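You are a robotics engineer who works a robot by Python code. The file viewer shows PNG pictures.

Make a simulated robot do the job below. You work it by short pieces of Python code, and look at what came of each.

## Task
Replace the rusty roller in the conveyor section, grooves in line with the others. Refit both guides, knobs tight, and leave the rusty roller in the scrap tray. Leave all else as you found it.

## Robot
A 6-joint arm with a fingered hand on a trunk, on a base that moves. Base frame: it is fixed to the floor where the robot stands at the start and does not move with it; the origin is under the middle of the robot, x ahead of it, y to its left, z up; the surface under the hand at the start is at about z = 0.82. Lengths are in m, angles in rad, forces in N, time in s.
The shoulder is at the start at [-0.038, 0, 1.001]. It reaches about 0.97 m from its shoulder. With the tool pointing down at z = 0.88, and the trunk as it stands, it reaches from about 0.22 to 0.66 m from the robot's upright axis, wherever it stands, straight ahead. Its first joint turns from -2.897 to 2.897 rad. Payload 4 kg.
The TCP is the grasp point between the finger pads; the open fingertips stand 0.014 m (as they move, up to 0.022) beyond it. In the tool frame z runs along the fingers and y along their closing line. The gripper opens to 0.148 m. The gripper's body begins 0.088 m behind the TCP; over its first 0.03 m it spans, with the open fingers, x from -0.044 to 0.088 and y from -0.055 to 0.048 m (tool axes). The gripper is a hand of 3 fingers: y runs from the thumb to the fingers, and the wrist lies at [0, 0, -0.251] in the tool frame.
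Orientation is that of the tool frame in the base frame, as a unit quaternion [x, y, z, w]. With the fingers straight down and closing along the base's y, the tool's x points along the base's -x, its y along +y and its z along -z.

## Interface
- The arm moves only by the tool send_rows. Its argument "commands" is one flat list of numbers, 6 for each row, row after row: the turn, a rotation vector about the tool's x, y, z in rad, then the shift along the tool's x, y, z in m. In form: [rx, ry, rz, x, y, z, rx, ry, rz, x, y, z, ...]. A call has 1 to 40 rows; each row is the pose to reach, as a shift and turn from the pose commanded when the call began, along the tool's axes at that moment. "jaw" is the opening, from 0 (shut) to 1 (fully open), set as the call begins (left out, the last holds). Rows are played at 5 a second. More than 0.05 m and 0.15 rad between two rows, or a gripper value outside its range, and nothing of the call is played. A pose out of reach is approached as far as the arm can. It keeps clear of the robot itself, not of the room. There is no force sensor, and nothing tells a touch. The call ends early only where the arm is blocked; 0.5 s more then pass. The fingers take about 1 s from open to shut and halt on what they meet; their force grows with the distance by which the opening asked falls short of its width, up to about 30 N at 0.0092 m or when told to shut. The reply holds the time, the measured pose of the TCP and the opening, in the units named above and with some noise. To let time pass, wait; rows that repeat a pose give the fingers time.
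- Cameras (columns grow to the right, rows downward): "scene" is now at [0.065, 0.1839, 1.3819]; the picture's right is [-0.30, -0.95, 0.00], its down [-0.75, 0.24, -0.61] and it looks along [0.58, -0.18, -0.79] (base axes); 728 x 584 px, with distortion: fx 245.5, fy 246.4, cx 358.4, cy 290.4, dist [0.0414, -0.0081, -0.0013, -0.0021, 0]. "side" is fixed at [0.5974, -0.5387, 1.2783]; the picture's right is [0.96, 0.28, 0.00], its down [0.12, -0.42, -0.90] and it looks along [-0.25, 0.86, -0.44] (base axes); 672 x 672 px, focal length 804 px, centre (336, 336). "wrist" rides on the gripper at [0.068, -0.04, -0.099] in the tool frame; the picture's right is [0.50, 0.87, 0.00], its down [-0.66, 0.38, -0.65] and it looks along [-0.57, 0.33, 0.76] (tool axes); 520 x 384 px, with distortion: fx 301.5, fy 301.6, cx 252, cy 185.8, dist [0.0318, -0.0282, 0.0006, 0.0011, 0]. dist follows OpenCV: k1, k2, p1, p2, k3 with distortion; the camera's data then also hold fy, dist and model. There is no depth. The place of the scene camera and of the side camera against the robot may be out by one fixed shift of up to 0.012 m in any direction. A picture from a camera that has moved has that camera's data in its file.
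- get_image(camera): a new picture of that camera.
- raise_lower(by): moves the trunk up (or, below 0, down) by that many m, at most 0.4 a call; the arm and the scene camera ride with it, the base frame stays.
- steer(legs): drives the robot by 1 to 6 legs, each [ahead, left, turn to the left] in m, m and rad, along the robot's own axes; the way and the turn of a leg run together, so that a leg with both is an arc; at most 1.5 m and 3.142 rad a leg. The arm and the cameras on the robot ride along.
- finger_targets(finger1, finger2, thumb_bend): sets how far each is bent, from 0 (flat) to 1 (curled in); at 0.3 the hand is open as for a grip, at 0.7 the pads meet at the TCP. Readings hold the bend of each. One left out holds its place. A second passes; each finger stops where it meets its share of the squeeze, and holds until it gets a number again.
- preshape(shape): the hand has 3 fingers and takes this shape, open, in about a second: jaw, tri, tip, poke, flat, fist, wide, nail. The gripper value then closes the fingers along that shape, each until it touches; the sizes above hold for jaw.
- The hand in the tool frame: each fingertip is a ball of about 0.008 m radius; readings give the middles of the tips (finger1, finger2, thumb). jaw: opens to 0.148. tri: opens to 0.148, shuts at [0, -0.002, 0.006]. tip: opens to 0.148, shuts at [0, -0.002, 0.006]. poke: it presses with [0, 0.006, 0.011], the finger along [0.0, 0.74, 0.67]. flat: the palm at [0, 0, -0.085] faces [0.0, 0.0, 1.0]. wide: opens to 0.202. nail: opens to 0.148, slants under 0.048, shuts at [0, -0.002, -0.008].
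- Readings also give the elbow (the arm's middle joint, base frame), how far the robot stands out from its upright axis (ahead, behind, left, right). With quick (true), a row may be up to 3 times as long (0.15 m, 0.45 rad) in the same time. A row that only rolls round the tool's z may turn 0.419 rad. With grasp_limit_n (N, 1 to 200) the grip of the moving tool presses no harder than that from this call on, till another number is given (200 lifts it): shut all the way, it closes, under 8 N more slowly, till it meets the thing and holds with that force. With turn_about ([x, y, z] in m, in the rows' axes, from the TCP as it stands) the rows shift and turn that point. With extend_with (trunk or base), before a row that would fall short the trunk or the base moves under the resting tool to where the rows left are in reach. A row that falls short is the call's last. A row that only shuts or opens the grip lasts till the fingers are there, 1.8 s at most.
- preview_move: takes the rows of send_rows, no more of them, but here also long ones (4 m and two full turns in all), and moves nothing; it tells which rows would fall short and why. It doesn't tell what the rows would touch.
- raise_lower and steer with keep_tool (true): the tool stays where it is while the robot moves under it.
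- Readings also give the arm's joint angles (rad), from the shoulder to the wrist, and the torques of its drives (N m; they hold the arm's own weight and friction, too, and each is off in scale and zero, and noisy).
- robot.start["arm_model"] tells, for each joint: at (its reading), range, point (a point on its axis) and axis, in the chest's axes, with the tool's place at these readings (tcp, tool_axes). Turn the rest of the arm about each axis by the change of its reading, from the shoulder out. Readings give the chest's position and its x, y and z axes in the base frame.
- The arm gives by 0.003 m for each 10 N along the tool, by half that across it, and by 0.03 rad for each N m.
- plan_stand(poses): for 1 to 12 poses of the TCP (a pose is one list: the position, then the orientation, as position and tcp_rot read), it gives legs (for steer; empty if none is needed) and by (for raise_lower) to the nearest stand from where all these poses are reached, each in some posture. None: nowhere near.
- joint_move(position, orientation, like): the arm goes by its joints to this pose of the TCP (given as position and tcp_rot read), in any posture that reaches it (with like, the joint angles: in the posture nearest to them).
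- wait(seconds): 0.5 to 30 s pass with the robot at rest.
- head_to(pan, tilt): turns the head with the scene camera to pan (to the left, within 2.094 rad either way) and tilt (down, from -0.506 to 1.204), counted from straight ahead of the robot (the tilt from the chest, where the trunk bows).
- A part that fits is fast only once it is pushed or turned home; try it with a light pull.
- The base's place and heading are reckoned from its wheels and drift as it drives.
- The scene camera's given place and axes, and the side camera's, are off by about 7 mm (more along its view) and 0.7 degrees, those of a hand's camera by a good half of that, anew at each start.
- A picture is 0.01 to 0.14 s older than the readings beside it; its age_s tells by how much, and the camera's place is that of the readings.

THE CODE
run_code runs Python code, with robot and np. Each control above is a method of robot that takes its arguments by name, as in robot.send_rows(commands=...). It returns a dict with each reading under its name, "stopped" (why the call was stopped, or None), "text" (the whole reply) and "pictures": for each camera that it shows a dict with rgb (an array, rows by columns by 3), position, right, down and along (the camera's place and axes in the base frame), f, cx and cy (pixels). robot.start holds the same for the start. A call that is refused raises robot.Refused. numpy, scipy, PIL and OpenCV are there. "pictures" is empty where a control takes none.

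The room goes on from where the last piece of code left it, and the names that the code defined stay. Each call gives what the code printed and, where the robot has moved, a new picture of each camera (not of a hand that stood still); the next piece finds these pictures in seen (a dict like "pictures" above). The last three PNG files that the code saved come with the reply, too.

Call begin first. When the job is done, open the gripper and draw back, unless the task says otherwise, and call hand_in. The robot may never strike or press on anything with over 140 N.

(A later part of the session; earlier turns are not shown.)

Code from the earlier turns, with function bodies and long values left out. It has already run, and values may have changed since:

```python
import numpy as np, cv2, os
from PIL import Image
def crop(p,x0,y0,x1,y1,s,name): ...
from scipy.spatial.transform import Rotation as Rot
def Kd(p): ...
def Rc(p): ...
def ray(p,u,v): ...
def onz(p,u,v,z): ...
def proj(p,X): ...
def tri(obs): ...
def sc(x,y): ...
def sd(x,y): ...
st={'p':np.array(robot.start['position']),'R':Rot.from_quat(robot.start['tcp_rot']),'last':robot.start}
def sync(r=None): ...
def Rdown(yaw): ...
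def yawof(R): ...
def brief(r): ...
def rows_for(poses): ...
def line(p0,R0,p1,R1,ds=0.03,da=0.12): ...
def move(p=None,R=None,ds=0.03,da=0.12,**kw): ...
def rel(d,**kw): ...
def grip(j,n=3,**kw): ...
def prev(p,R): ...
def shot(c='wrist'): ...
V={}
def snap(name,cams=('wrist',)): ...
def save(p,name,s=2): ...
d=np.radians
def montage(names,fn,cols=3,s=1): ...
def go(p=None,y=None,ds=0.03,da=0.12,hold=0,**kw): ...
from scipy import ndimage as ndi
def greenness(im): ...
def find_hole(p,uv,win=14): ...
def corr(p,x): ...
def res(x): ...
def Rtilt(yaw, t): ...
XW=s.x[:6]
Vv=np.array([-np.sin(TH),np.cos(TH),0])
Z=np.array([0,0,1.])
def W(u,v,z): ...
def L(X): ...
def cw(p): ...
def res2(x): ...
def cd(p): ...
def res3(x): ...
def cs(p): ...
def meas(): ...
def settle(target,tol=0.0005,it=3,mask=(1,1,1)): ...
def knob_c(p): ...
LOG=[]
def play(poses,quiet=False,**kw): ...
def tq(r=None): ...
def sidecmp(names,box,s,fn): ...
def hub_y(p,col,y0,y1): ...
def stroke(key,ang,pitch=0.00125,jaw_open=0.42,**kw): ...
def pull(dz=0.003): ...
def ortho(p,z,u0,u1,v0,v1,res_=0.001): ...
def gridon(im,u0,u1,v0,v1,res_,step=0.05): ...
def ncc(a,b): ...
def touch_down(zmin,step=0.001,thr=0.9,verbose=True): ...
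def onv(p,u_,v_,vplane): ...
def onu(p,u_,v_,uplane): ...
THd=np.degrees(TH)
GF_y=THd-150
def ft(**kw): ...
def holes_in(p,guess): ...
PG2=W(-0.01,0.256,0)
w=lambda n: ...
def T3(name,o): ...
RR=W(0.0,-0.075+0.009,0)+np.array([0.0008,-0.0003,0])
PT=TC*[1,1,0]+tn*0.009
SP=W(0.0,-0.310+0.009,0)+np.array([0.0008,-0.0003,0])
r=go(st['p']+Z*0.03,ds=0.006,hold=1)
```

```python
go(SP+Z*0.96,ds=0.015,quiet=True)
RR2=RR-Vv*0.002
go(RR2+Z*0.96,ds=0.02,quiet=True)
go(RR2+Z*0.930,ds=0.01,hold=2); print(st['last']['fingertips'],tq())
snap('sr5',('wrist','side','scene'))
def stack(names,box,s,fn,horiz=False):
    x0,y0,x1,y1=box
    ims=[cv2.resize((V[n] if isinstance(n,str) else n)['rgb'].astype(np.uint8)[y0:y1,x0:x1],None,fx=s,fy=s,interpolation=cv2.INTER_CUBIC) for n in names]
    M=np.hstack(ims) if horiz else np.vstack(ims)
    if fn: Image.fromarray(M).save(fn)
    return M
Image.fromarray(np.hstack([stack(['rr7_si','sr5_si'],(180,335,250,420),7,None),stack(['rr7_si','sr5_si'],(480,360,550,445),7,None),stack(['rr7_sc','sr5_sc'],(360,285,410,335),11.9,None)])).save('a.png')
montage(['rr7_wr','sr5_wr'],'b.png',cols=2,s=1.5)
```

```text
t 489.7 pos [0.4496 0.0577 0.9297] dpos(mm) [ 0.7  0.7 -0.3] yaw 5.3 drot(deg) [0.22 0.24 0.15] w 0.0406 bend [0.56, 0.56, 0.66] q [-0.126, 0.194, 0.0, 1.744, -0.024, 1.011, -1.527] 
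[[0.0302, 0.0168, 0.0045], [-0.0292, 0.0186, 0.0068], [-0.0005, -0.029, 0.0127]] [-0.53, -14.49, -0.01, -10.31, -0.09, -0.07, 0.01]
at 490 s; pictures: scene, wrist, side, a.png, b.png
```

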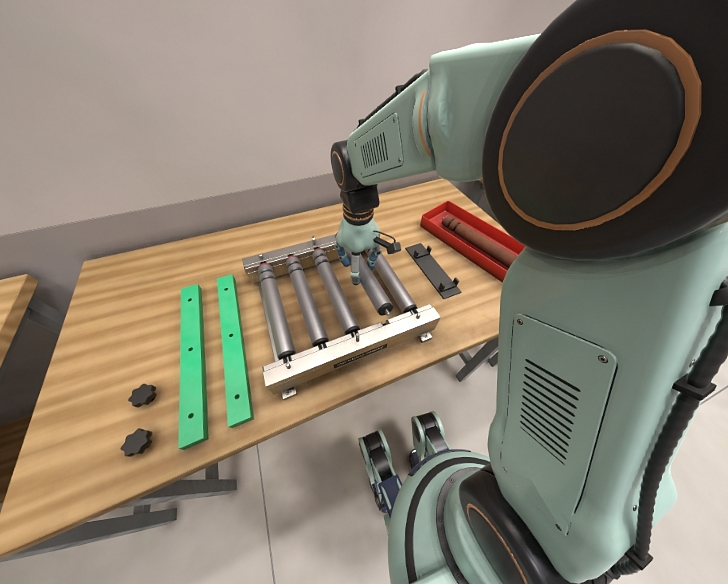

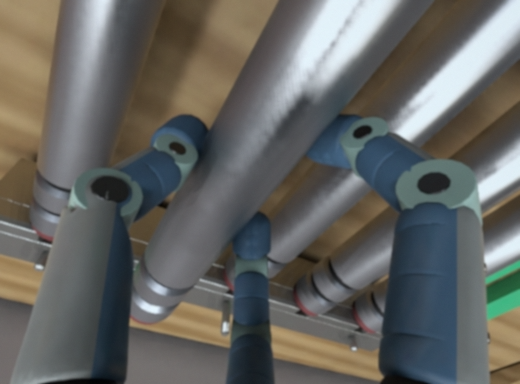

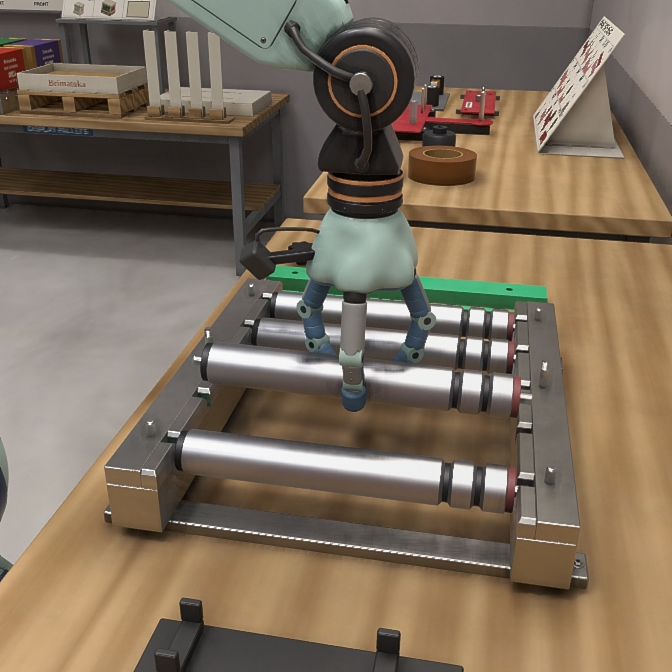

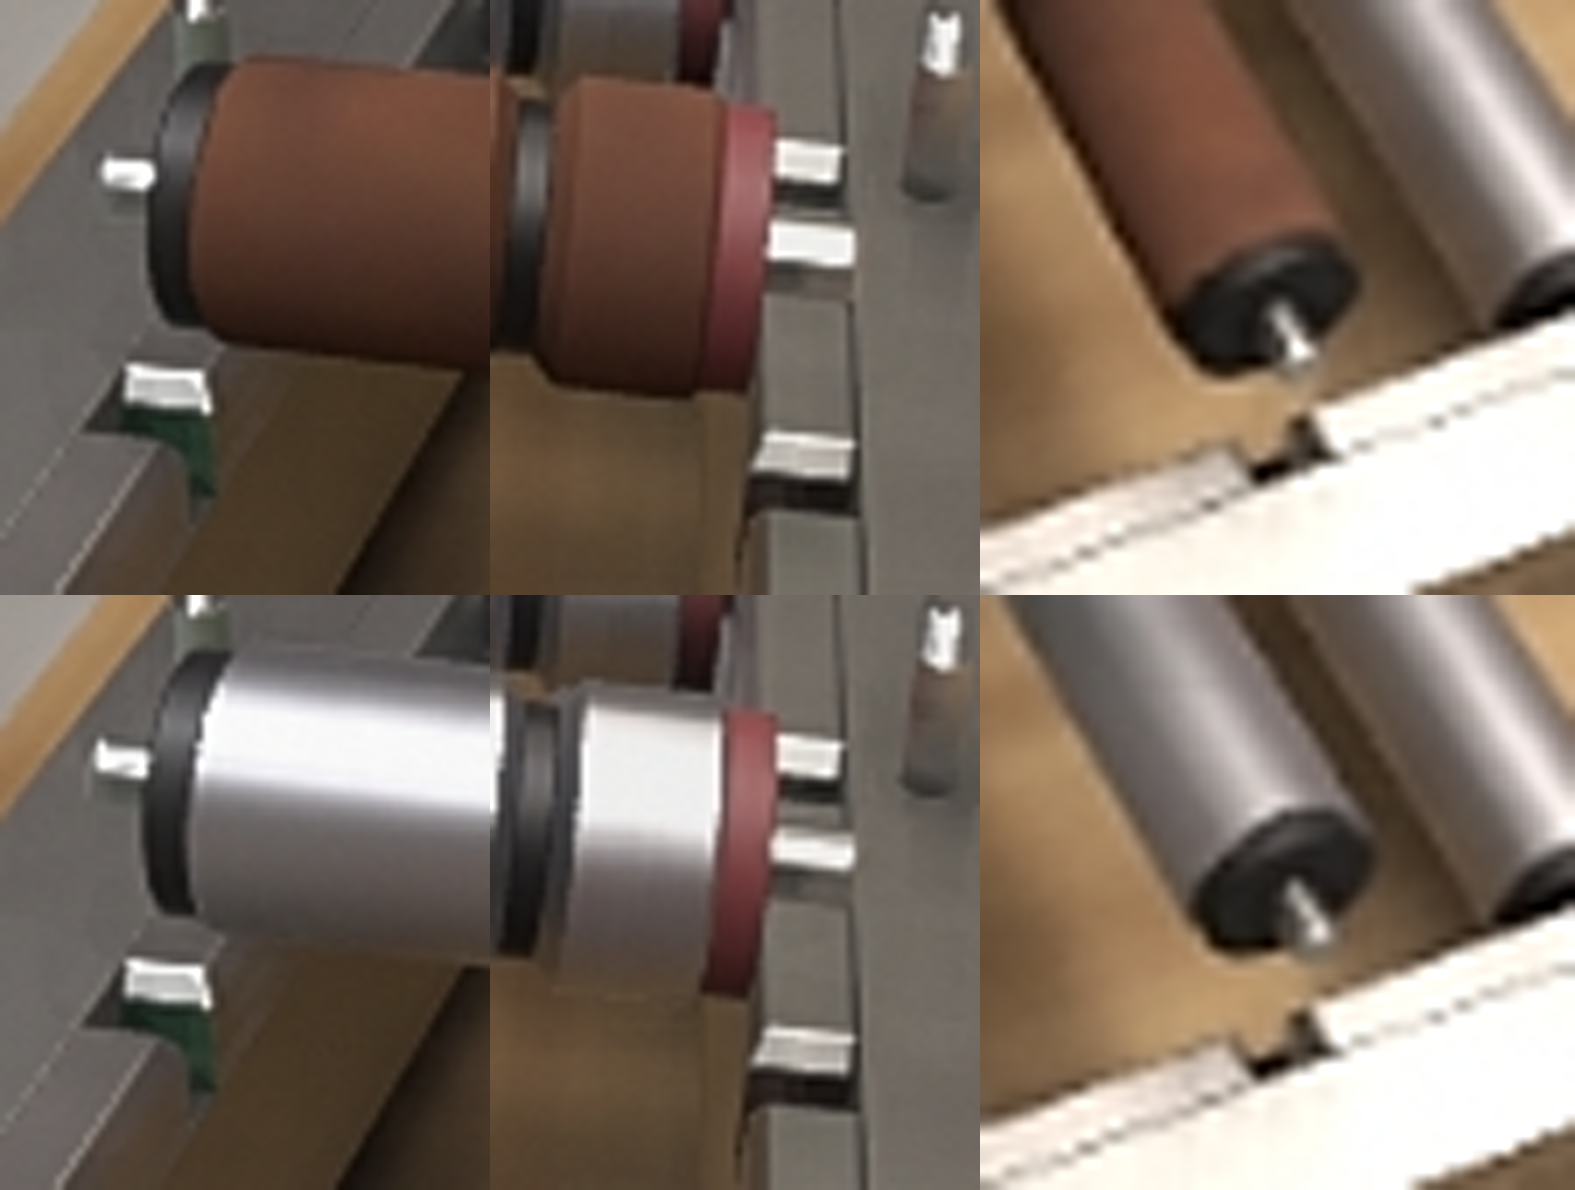

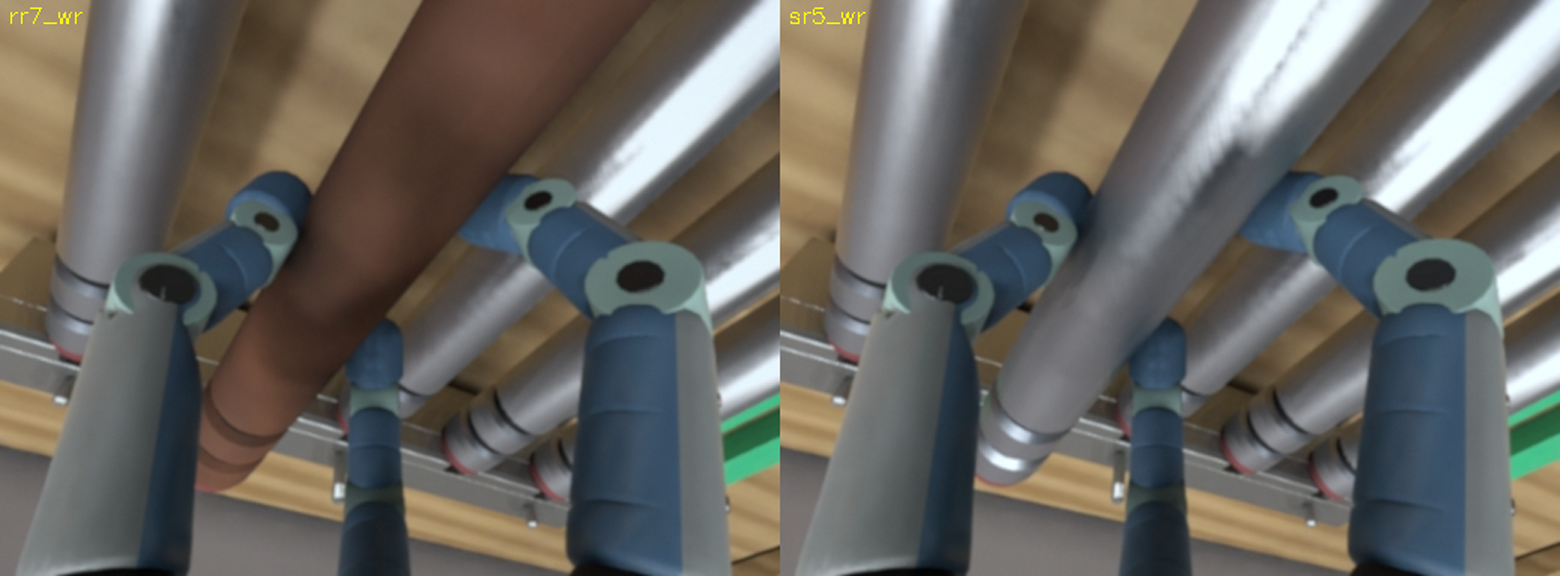

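```python
def cp(box0,s,x,y): return (box0[0]+(x+.5)/s-.5, box0[1]+(y+.5)/s-.5)
T3('rusty near',[(cd(V['rr7_si']),)+cp((180,335),7,104,180),(cs(V['rr7_sc']),)+cp((360,285),11.9,1302-980,362)])
T3('spare near',[(cd(V['sr5_si']),)+cp((180,335),7,98,766-595),(cs(V['sr5_sc']),)+cp((360,285),11.9,1320-980,943-595)])
for vv_ in [-0.075]:
    print('rusty far',onv(cd(V['rr7_si']),*cp((480,360),7,853-490,256),vv_)); print('spare far',onv(cd(V['sr5_si']),*cp((480,360),7,853-490,861-595),vv_))
# overlay ideal roller silhouettes in wrist views
def cyl_pts(uc,vc,zc,r=0.01875):
    P=[]
    for u in [0.081,0.107,0.132]:
        for a in np.linspace(0,2*np.pi,40): P.append(W(uc+u,vc+r*np.cos(a),zc+r*np.sin(a)))
    return np.array(P)
ims=[]
for n,z in [('rr1',0.880),('rr7',0.926),('sr5',0.924)]:
    p=w(n); im=cv2.resize(p['rgb'].astype(np.uint8)[200:350,100:250],None,fx=3.5,fy=3.5,interpolation=cv2.INTER_CUBIC)
    for uv in proj(p,cyl_pts(0,-0.075,z)): cv2.circle(im,(int((uv[0]-100+.5)*3.5),int((uv[1]-200+.5)*3.5)),1,(0,255,0),-1)
    ims.append(im)
Image.fromarray(np.hstack(ims)).save('a.png')
```

```text
rusty near [-0.1493 -0.0757  0.926 ] [0.6 0.6]
spare near [-0.1491 -0.0788  0.9288] [0.3 0.3]
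rusty far [ 0.1486 -0.075   0.9242]
spare far [ 0.1488 -0.075   0.9228]
at 490 s; pictures: a.png
```

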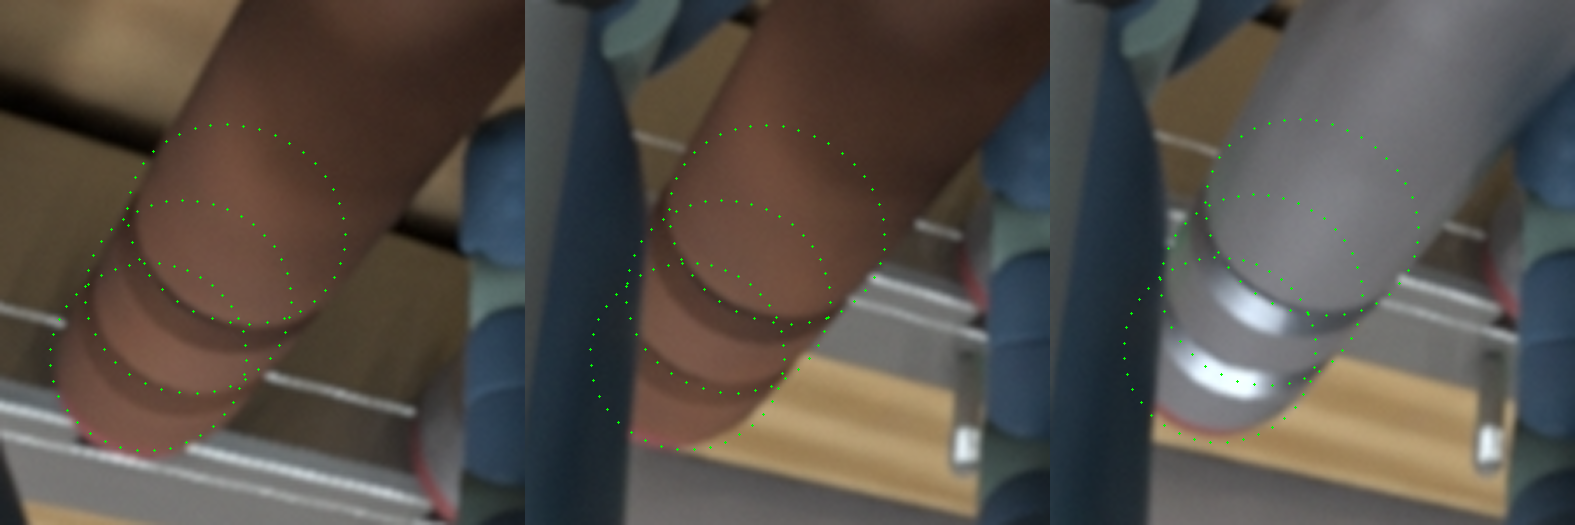

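```python
Rr=Rot.from_rotvec(Vv*d(-1.0))*Rdown(d(THd-0.65))
RR3=RR2+Vv*0.002
move(RR3+Z*0.93,Rr,quiet=True)
move(RR3+Z*0.907,ds=0.006,quiet=True); play([(st['p'],st['R'])]*2); print(tq())
snap('sr6',('wrist','side','scene'))
Image.fromarray(np.hstack([stack(['sr6_si'],(180,355,250,440),7,None),stack(['sr6_si'],(480,380,550,465),7,None),stack(['sr6_sc'],(360,290,410,340),11.9,None)])).save('a.png')
def ov(n,z):
    p=w(n); im=cv2.resize(p['rgb'].astype(np.uint8)[200:350,100:250],None,fx=5,fy=5,interpolation=cv2.INTER_CUBIC)
    for uv in proj(p,cyl_pts(0,-0.075,z)): cv2.circle(im,(int((uv[0]-100+.5)*5),int((uv[1]-200+.5)*5)),1,(0,255,0),-1)
    return im
Image.fromarray(ov('sr6',0.9025)).save('b.png')
```

```text
t 491.9 pos [0.4474 0.0598 0.9077] dpos(mm) [-1.3  0.8  0.7] yaw 4.4 drot(deg) [-0.06  0.31 -0.12] w 0.0406 bend [0.56, 0.56, 0.66] q [-0.134, 0.211, 0.0, 1.791, -0.035, 0.932, -1.494] 
[-0.56, -14.71, 0.05, -9.93, -0.11, -0.02, 0.02]
at 492 s; pictures: scene, wrist, side, a.png, b.png
```

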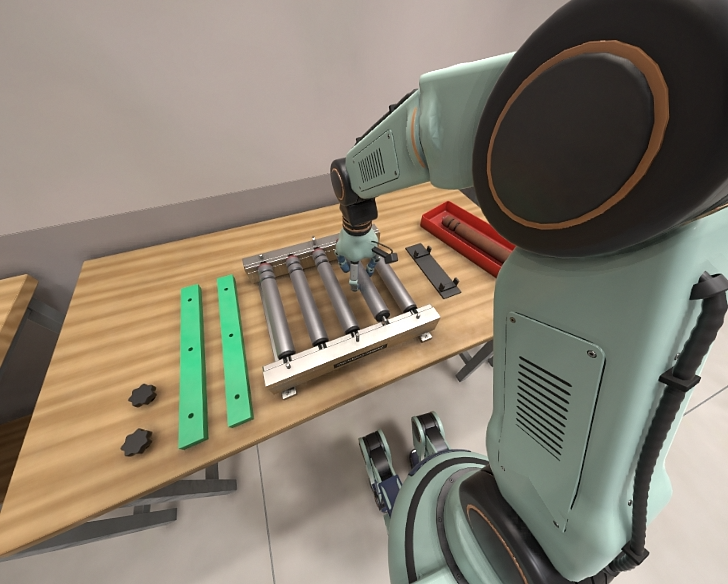

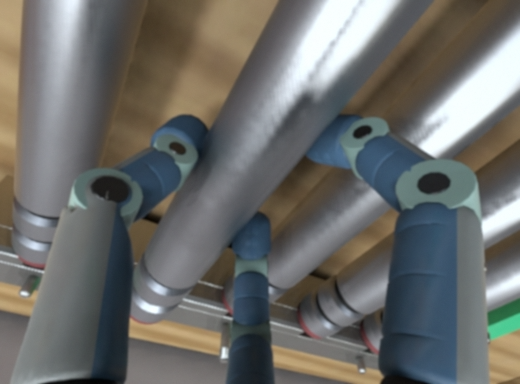

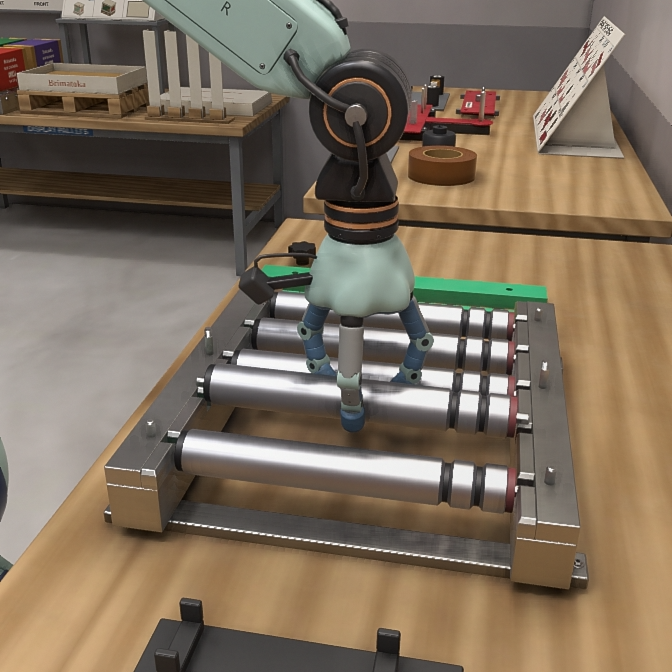

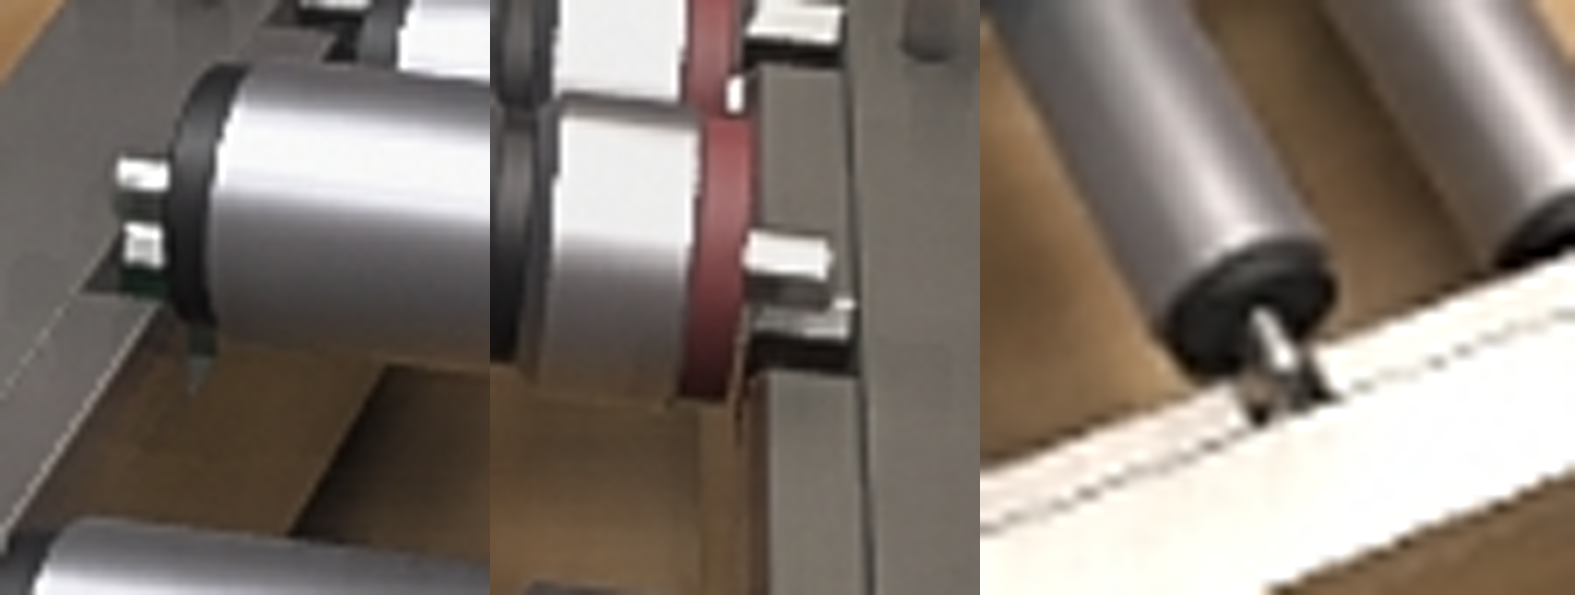

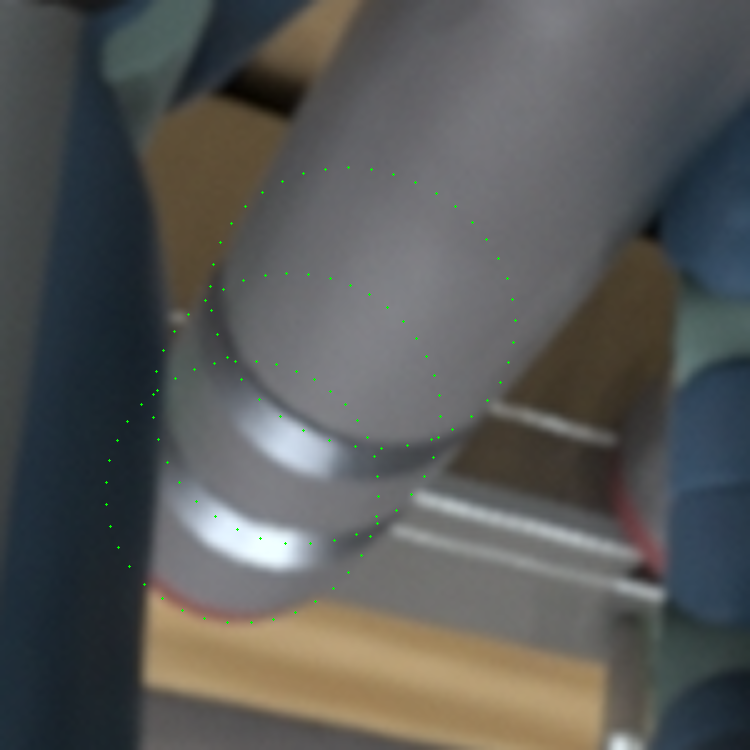

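```python
def lower(zmin,step=0.002,thr=3.0):
    base=np.mean([robot.wait(seconds=0.5)['joint torques'] for _ in range(2)],axis=0)
    while st['p'][2]-step>=zmin-1e-9:
        r=play([(st['p']-Z*step,st['R'])]*2,quiet=True); dt=np.array(tq())-base
        print(round(st['p'][2],4),np.round((meas()-st['p'])*1000,1),np.round(dt,2))
        if dt[1]+dt[3]>thr: return True
    return False
print(lower(0.881,thr=4.0))
snap('sr7',('wrist','side','scene'))
stack(['rr1_si','sr7_si'],(170,350,560,490),3.5,'a.png')
```

```text
0.905 [-0.7  0.9 -0.7] [-0.3   0.23  0.01 -0.26 -0.08 -0.06  0.03]
0.903 [-0.3  0.8 -0.4] [ 0.11 -0.03  0.14  0.23 -0.01 -0.05  0.01]
0.901 [-0.6 -0.2 -0.8] [ 0.06 -0.06  0.11  0.24  0.01 -0.07  0.01]
0.899 [0.5 0.5 0.2] [ 0.03 -0.14 -0.03  0.32 -0.02 -0.05  0.  ]
0.897 [-0.1 -0.  -0.1] [ 0.09 -0.02  0.    0.38 -0.01 -0.05  0.  ]
0.895 [0.6 0.9 0.2] [ 0.06  0.17  0.14 -0.21  0.1   0.01 -0.04]
0.893 [-0.1  1.  -0.1] [-0.26  0.26  0.12  0.11  0.18  0.   -0.03]
0.891 [-0.4 -0.4 -0.3] [-0.22 -0.31 -0.02  0.23  0.18 -0.16 -0.01]
0.889 [ 0.8 -0.3  0.9] [-0.71 -0.48 -0.03  0.46  0.2   0.01  0.  ]
0.887 [-1.  -0.  -0.9] [-0.24 -0.16  0.11  0.55  0.08 -0.1   0.02]
0.885 [-0.5 -0.1  1.8] [-0.68 -0.23 -0.01  1.19  0.18  0.07  0.01]
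0.883 [-0.3  0.1  3.4] [-1.4   1.77  0.02  1.21  0.38 -0.19  0.  ]
0.881 [ 0.1 -0.5  3.3] [-0.54  3.03  0.01  3.    0.1  -0.05 -0.01]
True
at 500 s; pictures: scene, wrist, side, a.png
```

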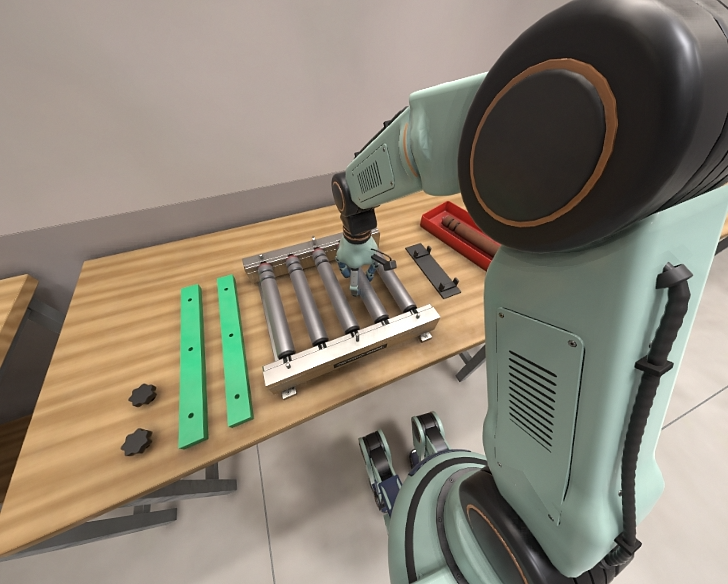

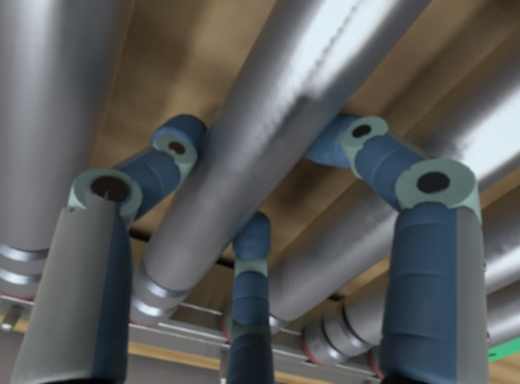

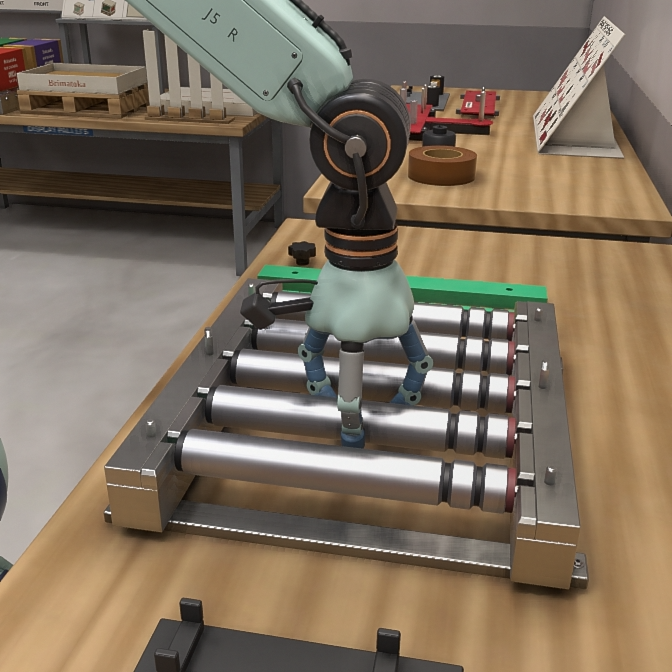

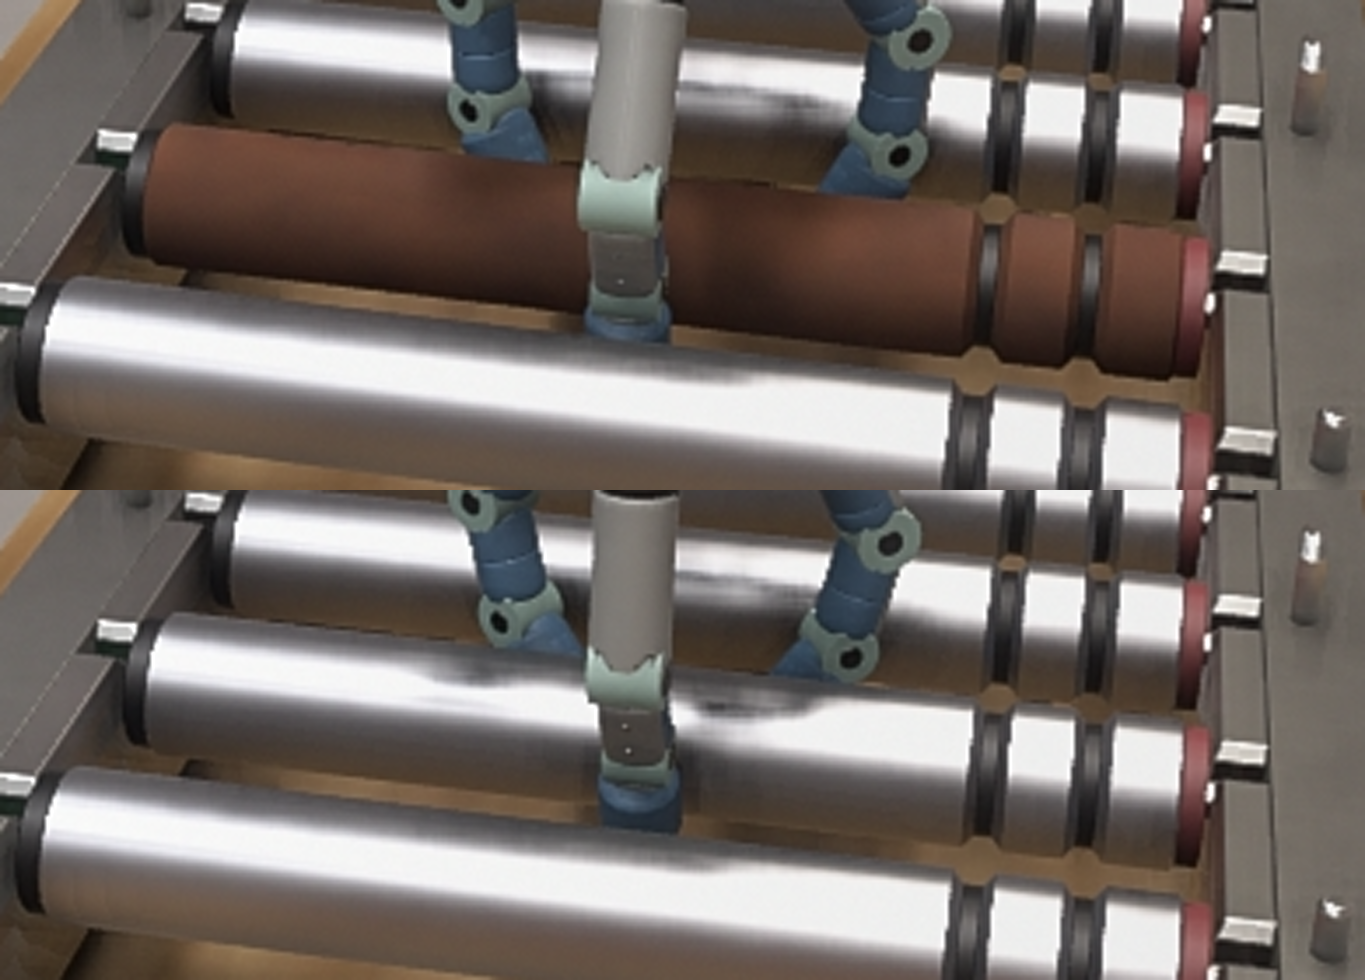

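```python
play([(st['p']+Z*0.003,st['R'])]*2,quiet=True)
r=ft(thumb_bend=0.57)
r=ft(finger1=0.48,finger2=0.48,thumb_bend=0.49)
move(st['p']+Z*0.03,ds=0.006); print(tq())
move(RR3+Z*0.97,Rdown(d(THd))); st['yaw']=THd
grip(0.62,quiet=True)
snap('seated',('side','scene','wrist'))
stack(['noguide_si','seated_si'],(90,270,600,540),2.6,'a.png')
```

```text
0.0575 [0.56, 0.57, 0.55] [[0.0295, 0.0171, 0.0057], [-0.0279, 0.0157, 0.0063], [0.0004, -0.0495, 0.0099]] [0.14, -12.56, 0.13, -7.57, -0.25, 0.09, 0.05] None
0.0676 [0.48, 0.48, 0.49] [[0.0407, 0.0238, 0.0059], [-0.0431, 0.0253, 0.0058], [-0.0007, -0.0469, 0.0057]] [-0.63, -12.73, 0.06, -7.73, -0.07, -0.04, 0.01] None
t 504.4 pos [0.4488 0.0593 0.9153] dpos(mm) [0.1 0.3 1.3] yaw 4.1 drot(deg) [-0.17  0.19 -0.35] w 0.0676 bend [0.48, 0.48, 0.49] q [-0.134, 0.202, 0.0, 1.777, -0.037, 0.953, -1.492] 
[-0.62, -12.16, 0.05, -8.42, -0.08, 0.01, -0.01]
t 505.3 pos [0.4479 0.0597 0.9701] dpos(mm) [-0.8  0.7  0.1] yaw 5.3 drot(deg) [ 0.12 -0.11  0.15] w 0.0676 bend [0.48, 0.48, 0.49] q [-0.134, 0.15, 0.0, 1.686, -0.026, 1.11, -1.517]
at 506 s; pictures: scene, wrist, side, a.png
```

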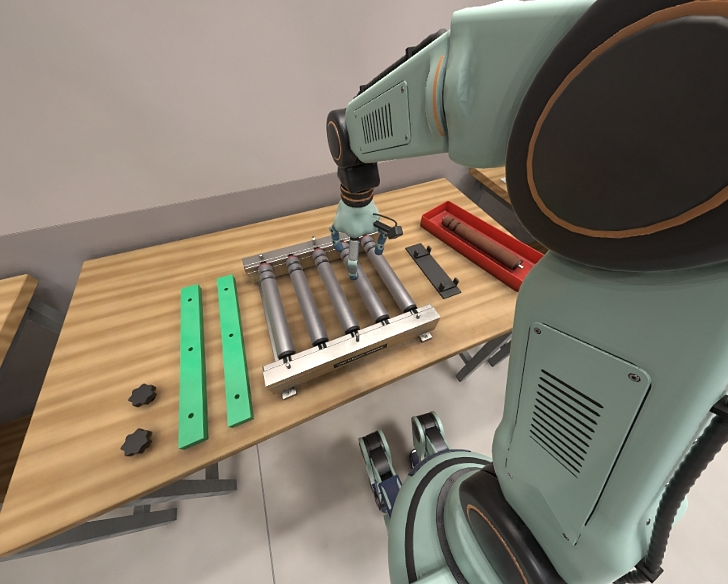

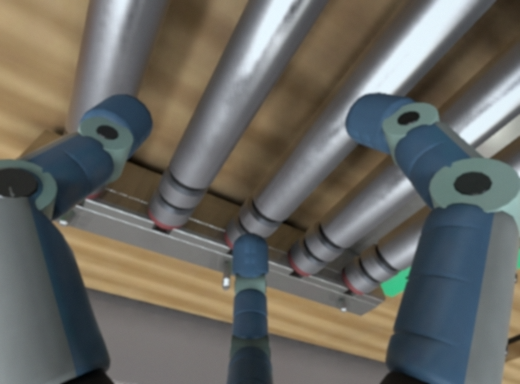

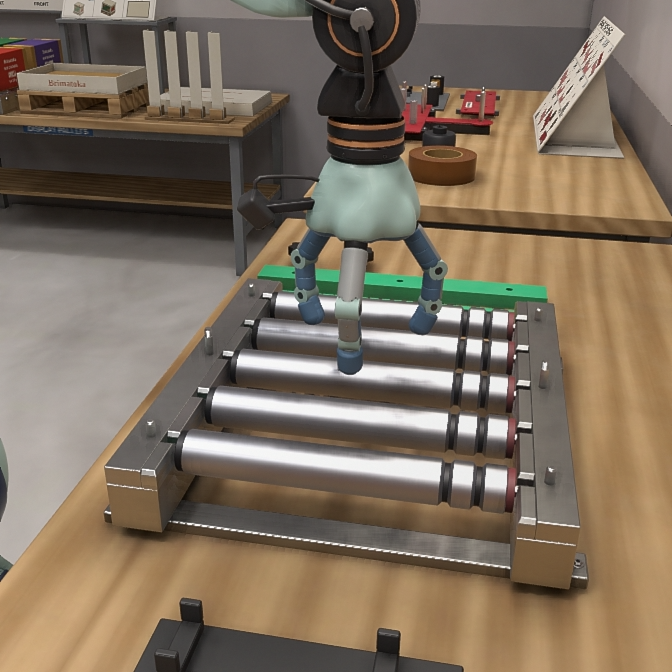

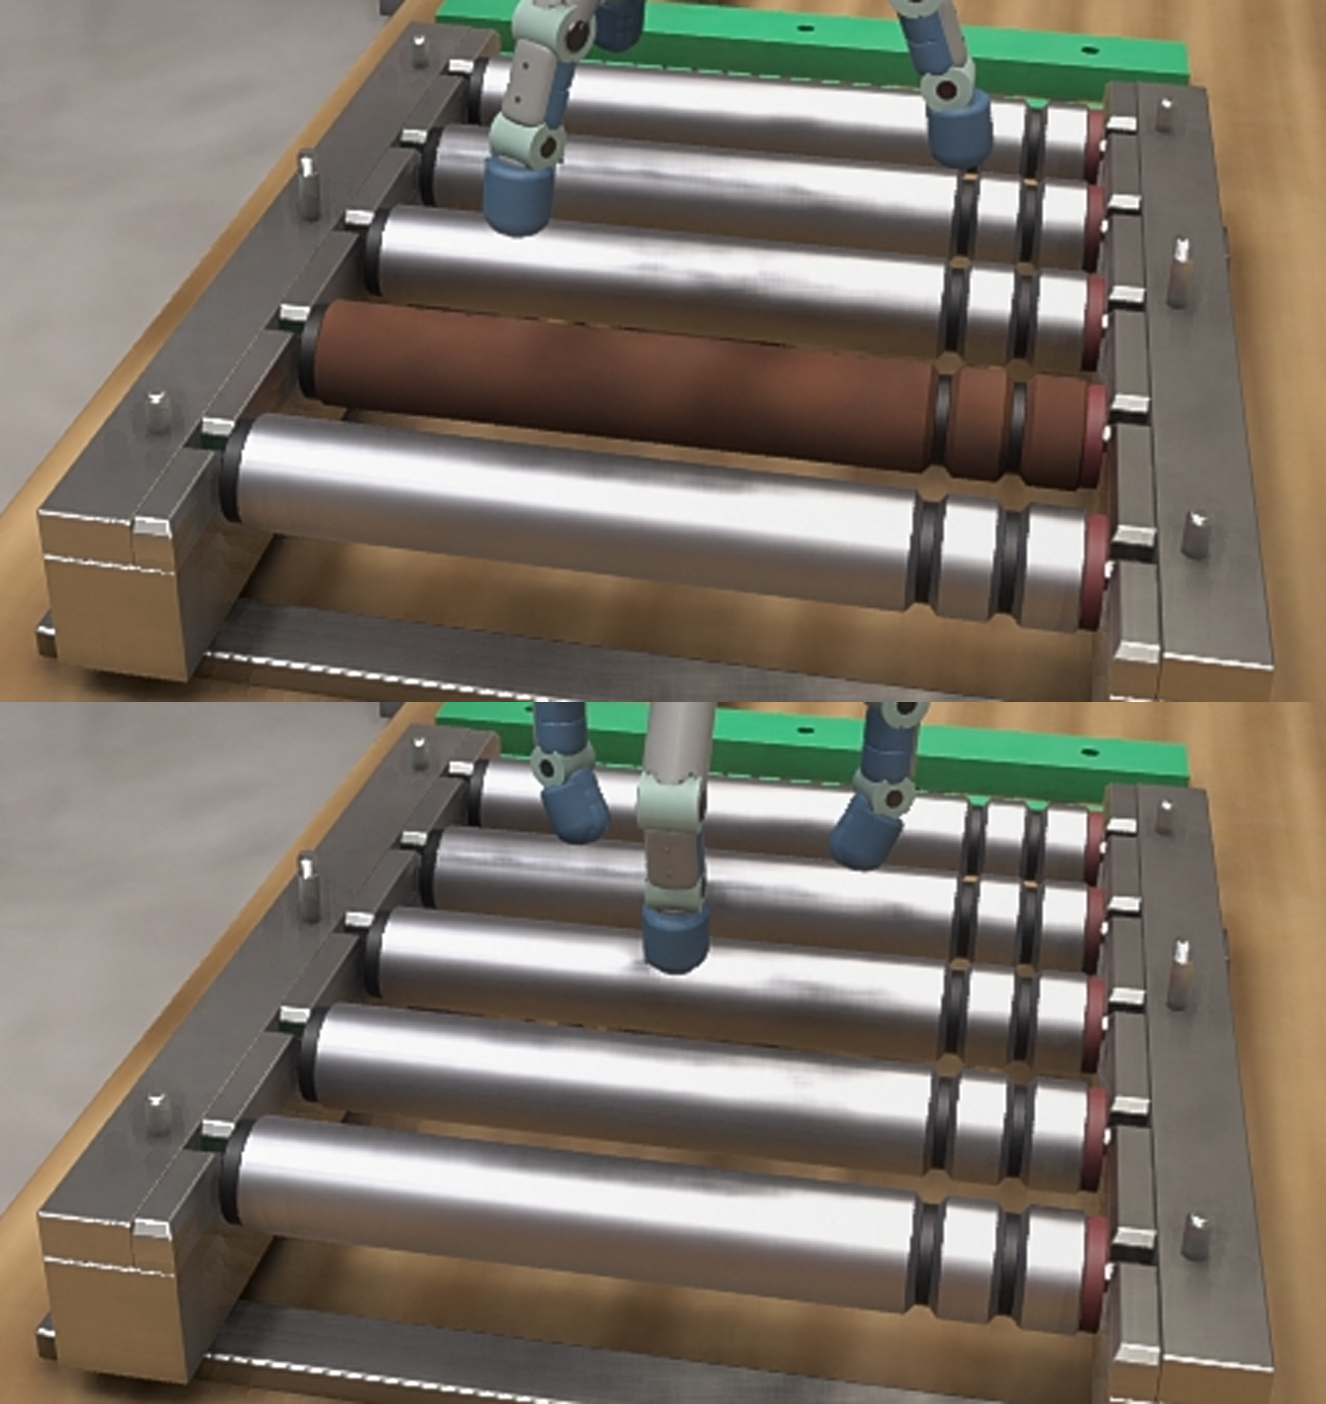

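```python
E=np.array([b-a for a,b,c in LOG]); print(len(E)); 
for i in range(0,len(E),40): print(i,np.round(np.median(E[i:i+40],axis=0)*1000,2),np.round(np.degrees(np.median([c for a,b,c in LOG[i:i+40]],axis=0)),2))
# nominal wrist camera in the tool frame, from all pictures
ps=[];Rs=[]
for n,p in V.items():
    if n.endswith('wr') and 'tcp' in p:
        R=Rot.from_quat(p['tcp'][1]); ps.append(R.inv().apply(p['position']-p['tcp'][0])); Rs.append(R.inv()*Rot.from_matrix(Rc(p)))
camp=np.median(ps,axis=0); camR=Rot.concatenate(Rs).mean(); print(camp,np.std(ps,axis=0),camR.as_matrix().T)
def cam_at(p,pos,R):
    q=dict(p); q['position']=np.array(pos)+R.apply(camp); M=(R*camR).as_matrix(); q['right'],q['down'],q['along']=M.T
    return corr(q,XW)
def hole2(p,uv,win=16):
    g=greenness(p['rgb']); u,v=int(round(uv[0])),int(round(uv[1])); x0,y0=max(0,u-win),max(0,v-win)
    G=np.asarray(p['rgb']).astype(float)[...,1]
    sub=g[y0:v+win+1,x0:u+win+1]; lev=np.percentile(sub,70)
    m=sub<lev*0.72
    lab,n=ndi.label(m); best=None
    for i in range(1,n+1):
        ys,xs=np.nonzero(lab==i)
        if len(xs)<6 or xs.min()==0 or ys.min()==0 or xs.max()==sub.shape[1]-1 or ys.max()==sub.shape[0]-1: continue
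        mm=ndi.binary_dilation(lab==i,iterations=1); ring=ndi.binary_dilation(lab==i,iterations=3)&~ndi.binary_dilation(lab==i,iterations=2)
        l=np.median(sub[ring]); mn=sub[lab==i].min()
        w_=np.clip((l*0.9-sub)/((l*0.9-mn)*0.7),0,1)*mm
        yy,xx=np.indices(sub.shape); c=np.array([(w_*xx).sum()/w_.sum()+x0,(w_*yy).sum()/w_.sum()+y0])
        dd=np.linalg.norm(c-uv)
        if best is None or dd<best[0]: best=(dd,c)
    return None if best is None else best[1]
go(PG2+Z*0.97,GF_y+90,da=0.14,quiet=True)
go(PG2+Z*0.88,ds=0.02,quiet=True)
go(PG2+Z*0.85,ds=0.01,hold=2)
p=snap('pg2g'); q=cam_at(p,st['p'],st['R'])
hh=[]
for du in [0,0.15]:
    uv=proj(q,W(-0.01+du,0.267,0.839))[0]; c=hole2(p,uv,20); print(uv,c)
    if c is not None: hh.append(L(onz(q,*c,0.839))); print(hh[-1])
```

```text
269
0 [-0.33  0.09 -0.49] [ 0.12  0.16 -0.03]
40 [-1.09  0.4   0.1 ] [ 0.16  0.03 -0.13]
80 [-1.26  0.1  -0.71] [-0.1   0.24  0.08]
120 [-0.95  0.02  0.5 ] [0.08 0.01 0.23]
160 [-1.02  0.68  0.  ] [-0.08  0.21  0.04]
200 [-0.48  0.22 -0.2 ] [-0.02  0.12  0.03]
240 [-0.38  0.24  0.  ] [-0.06  0.19 -0.12]
[ 0.0683 -0.04   -0.0994] [0.001  0.0014 0.0009] [[ 0.4999  0.8661  0.    ]
 [-0.6556  0.3784 -0.6535]
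 [-0.566   0.3266  0.7569]]
t 511.3 pos [0.4081 0.3801 0.8492] dpos(mm) [-1.   1.  -0.8] yaw -54.8 drot(deg) [-0.05  0.15  0.1 ] w 0.0908 bend [0.45, 0.46, 0.45] q [-0.738, 0.572, 0.0, 1.424, -0.157, 1.007, 0.199] 
[270.322  156.4164] None
[365.5575 299.8522] [363.7786 302.5184]
[0.1432 0.2647 0.839 ]
at 511 s; pictures: scene, wrist, side
```

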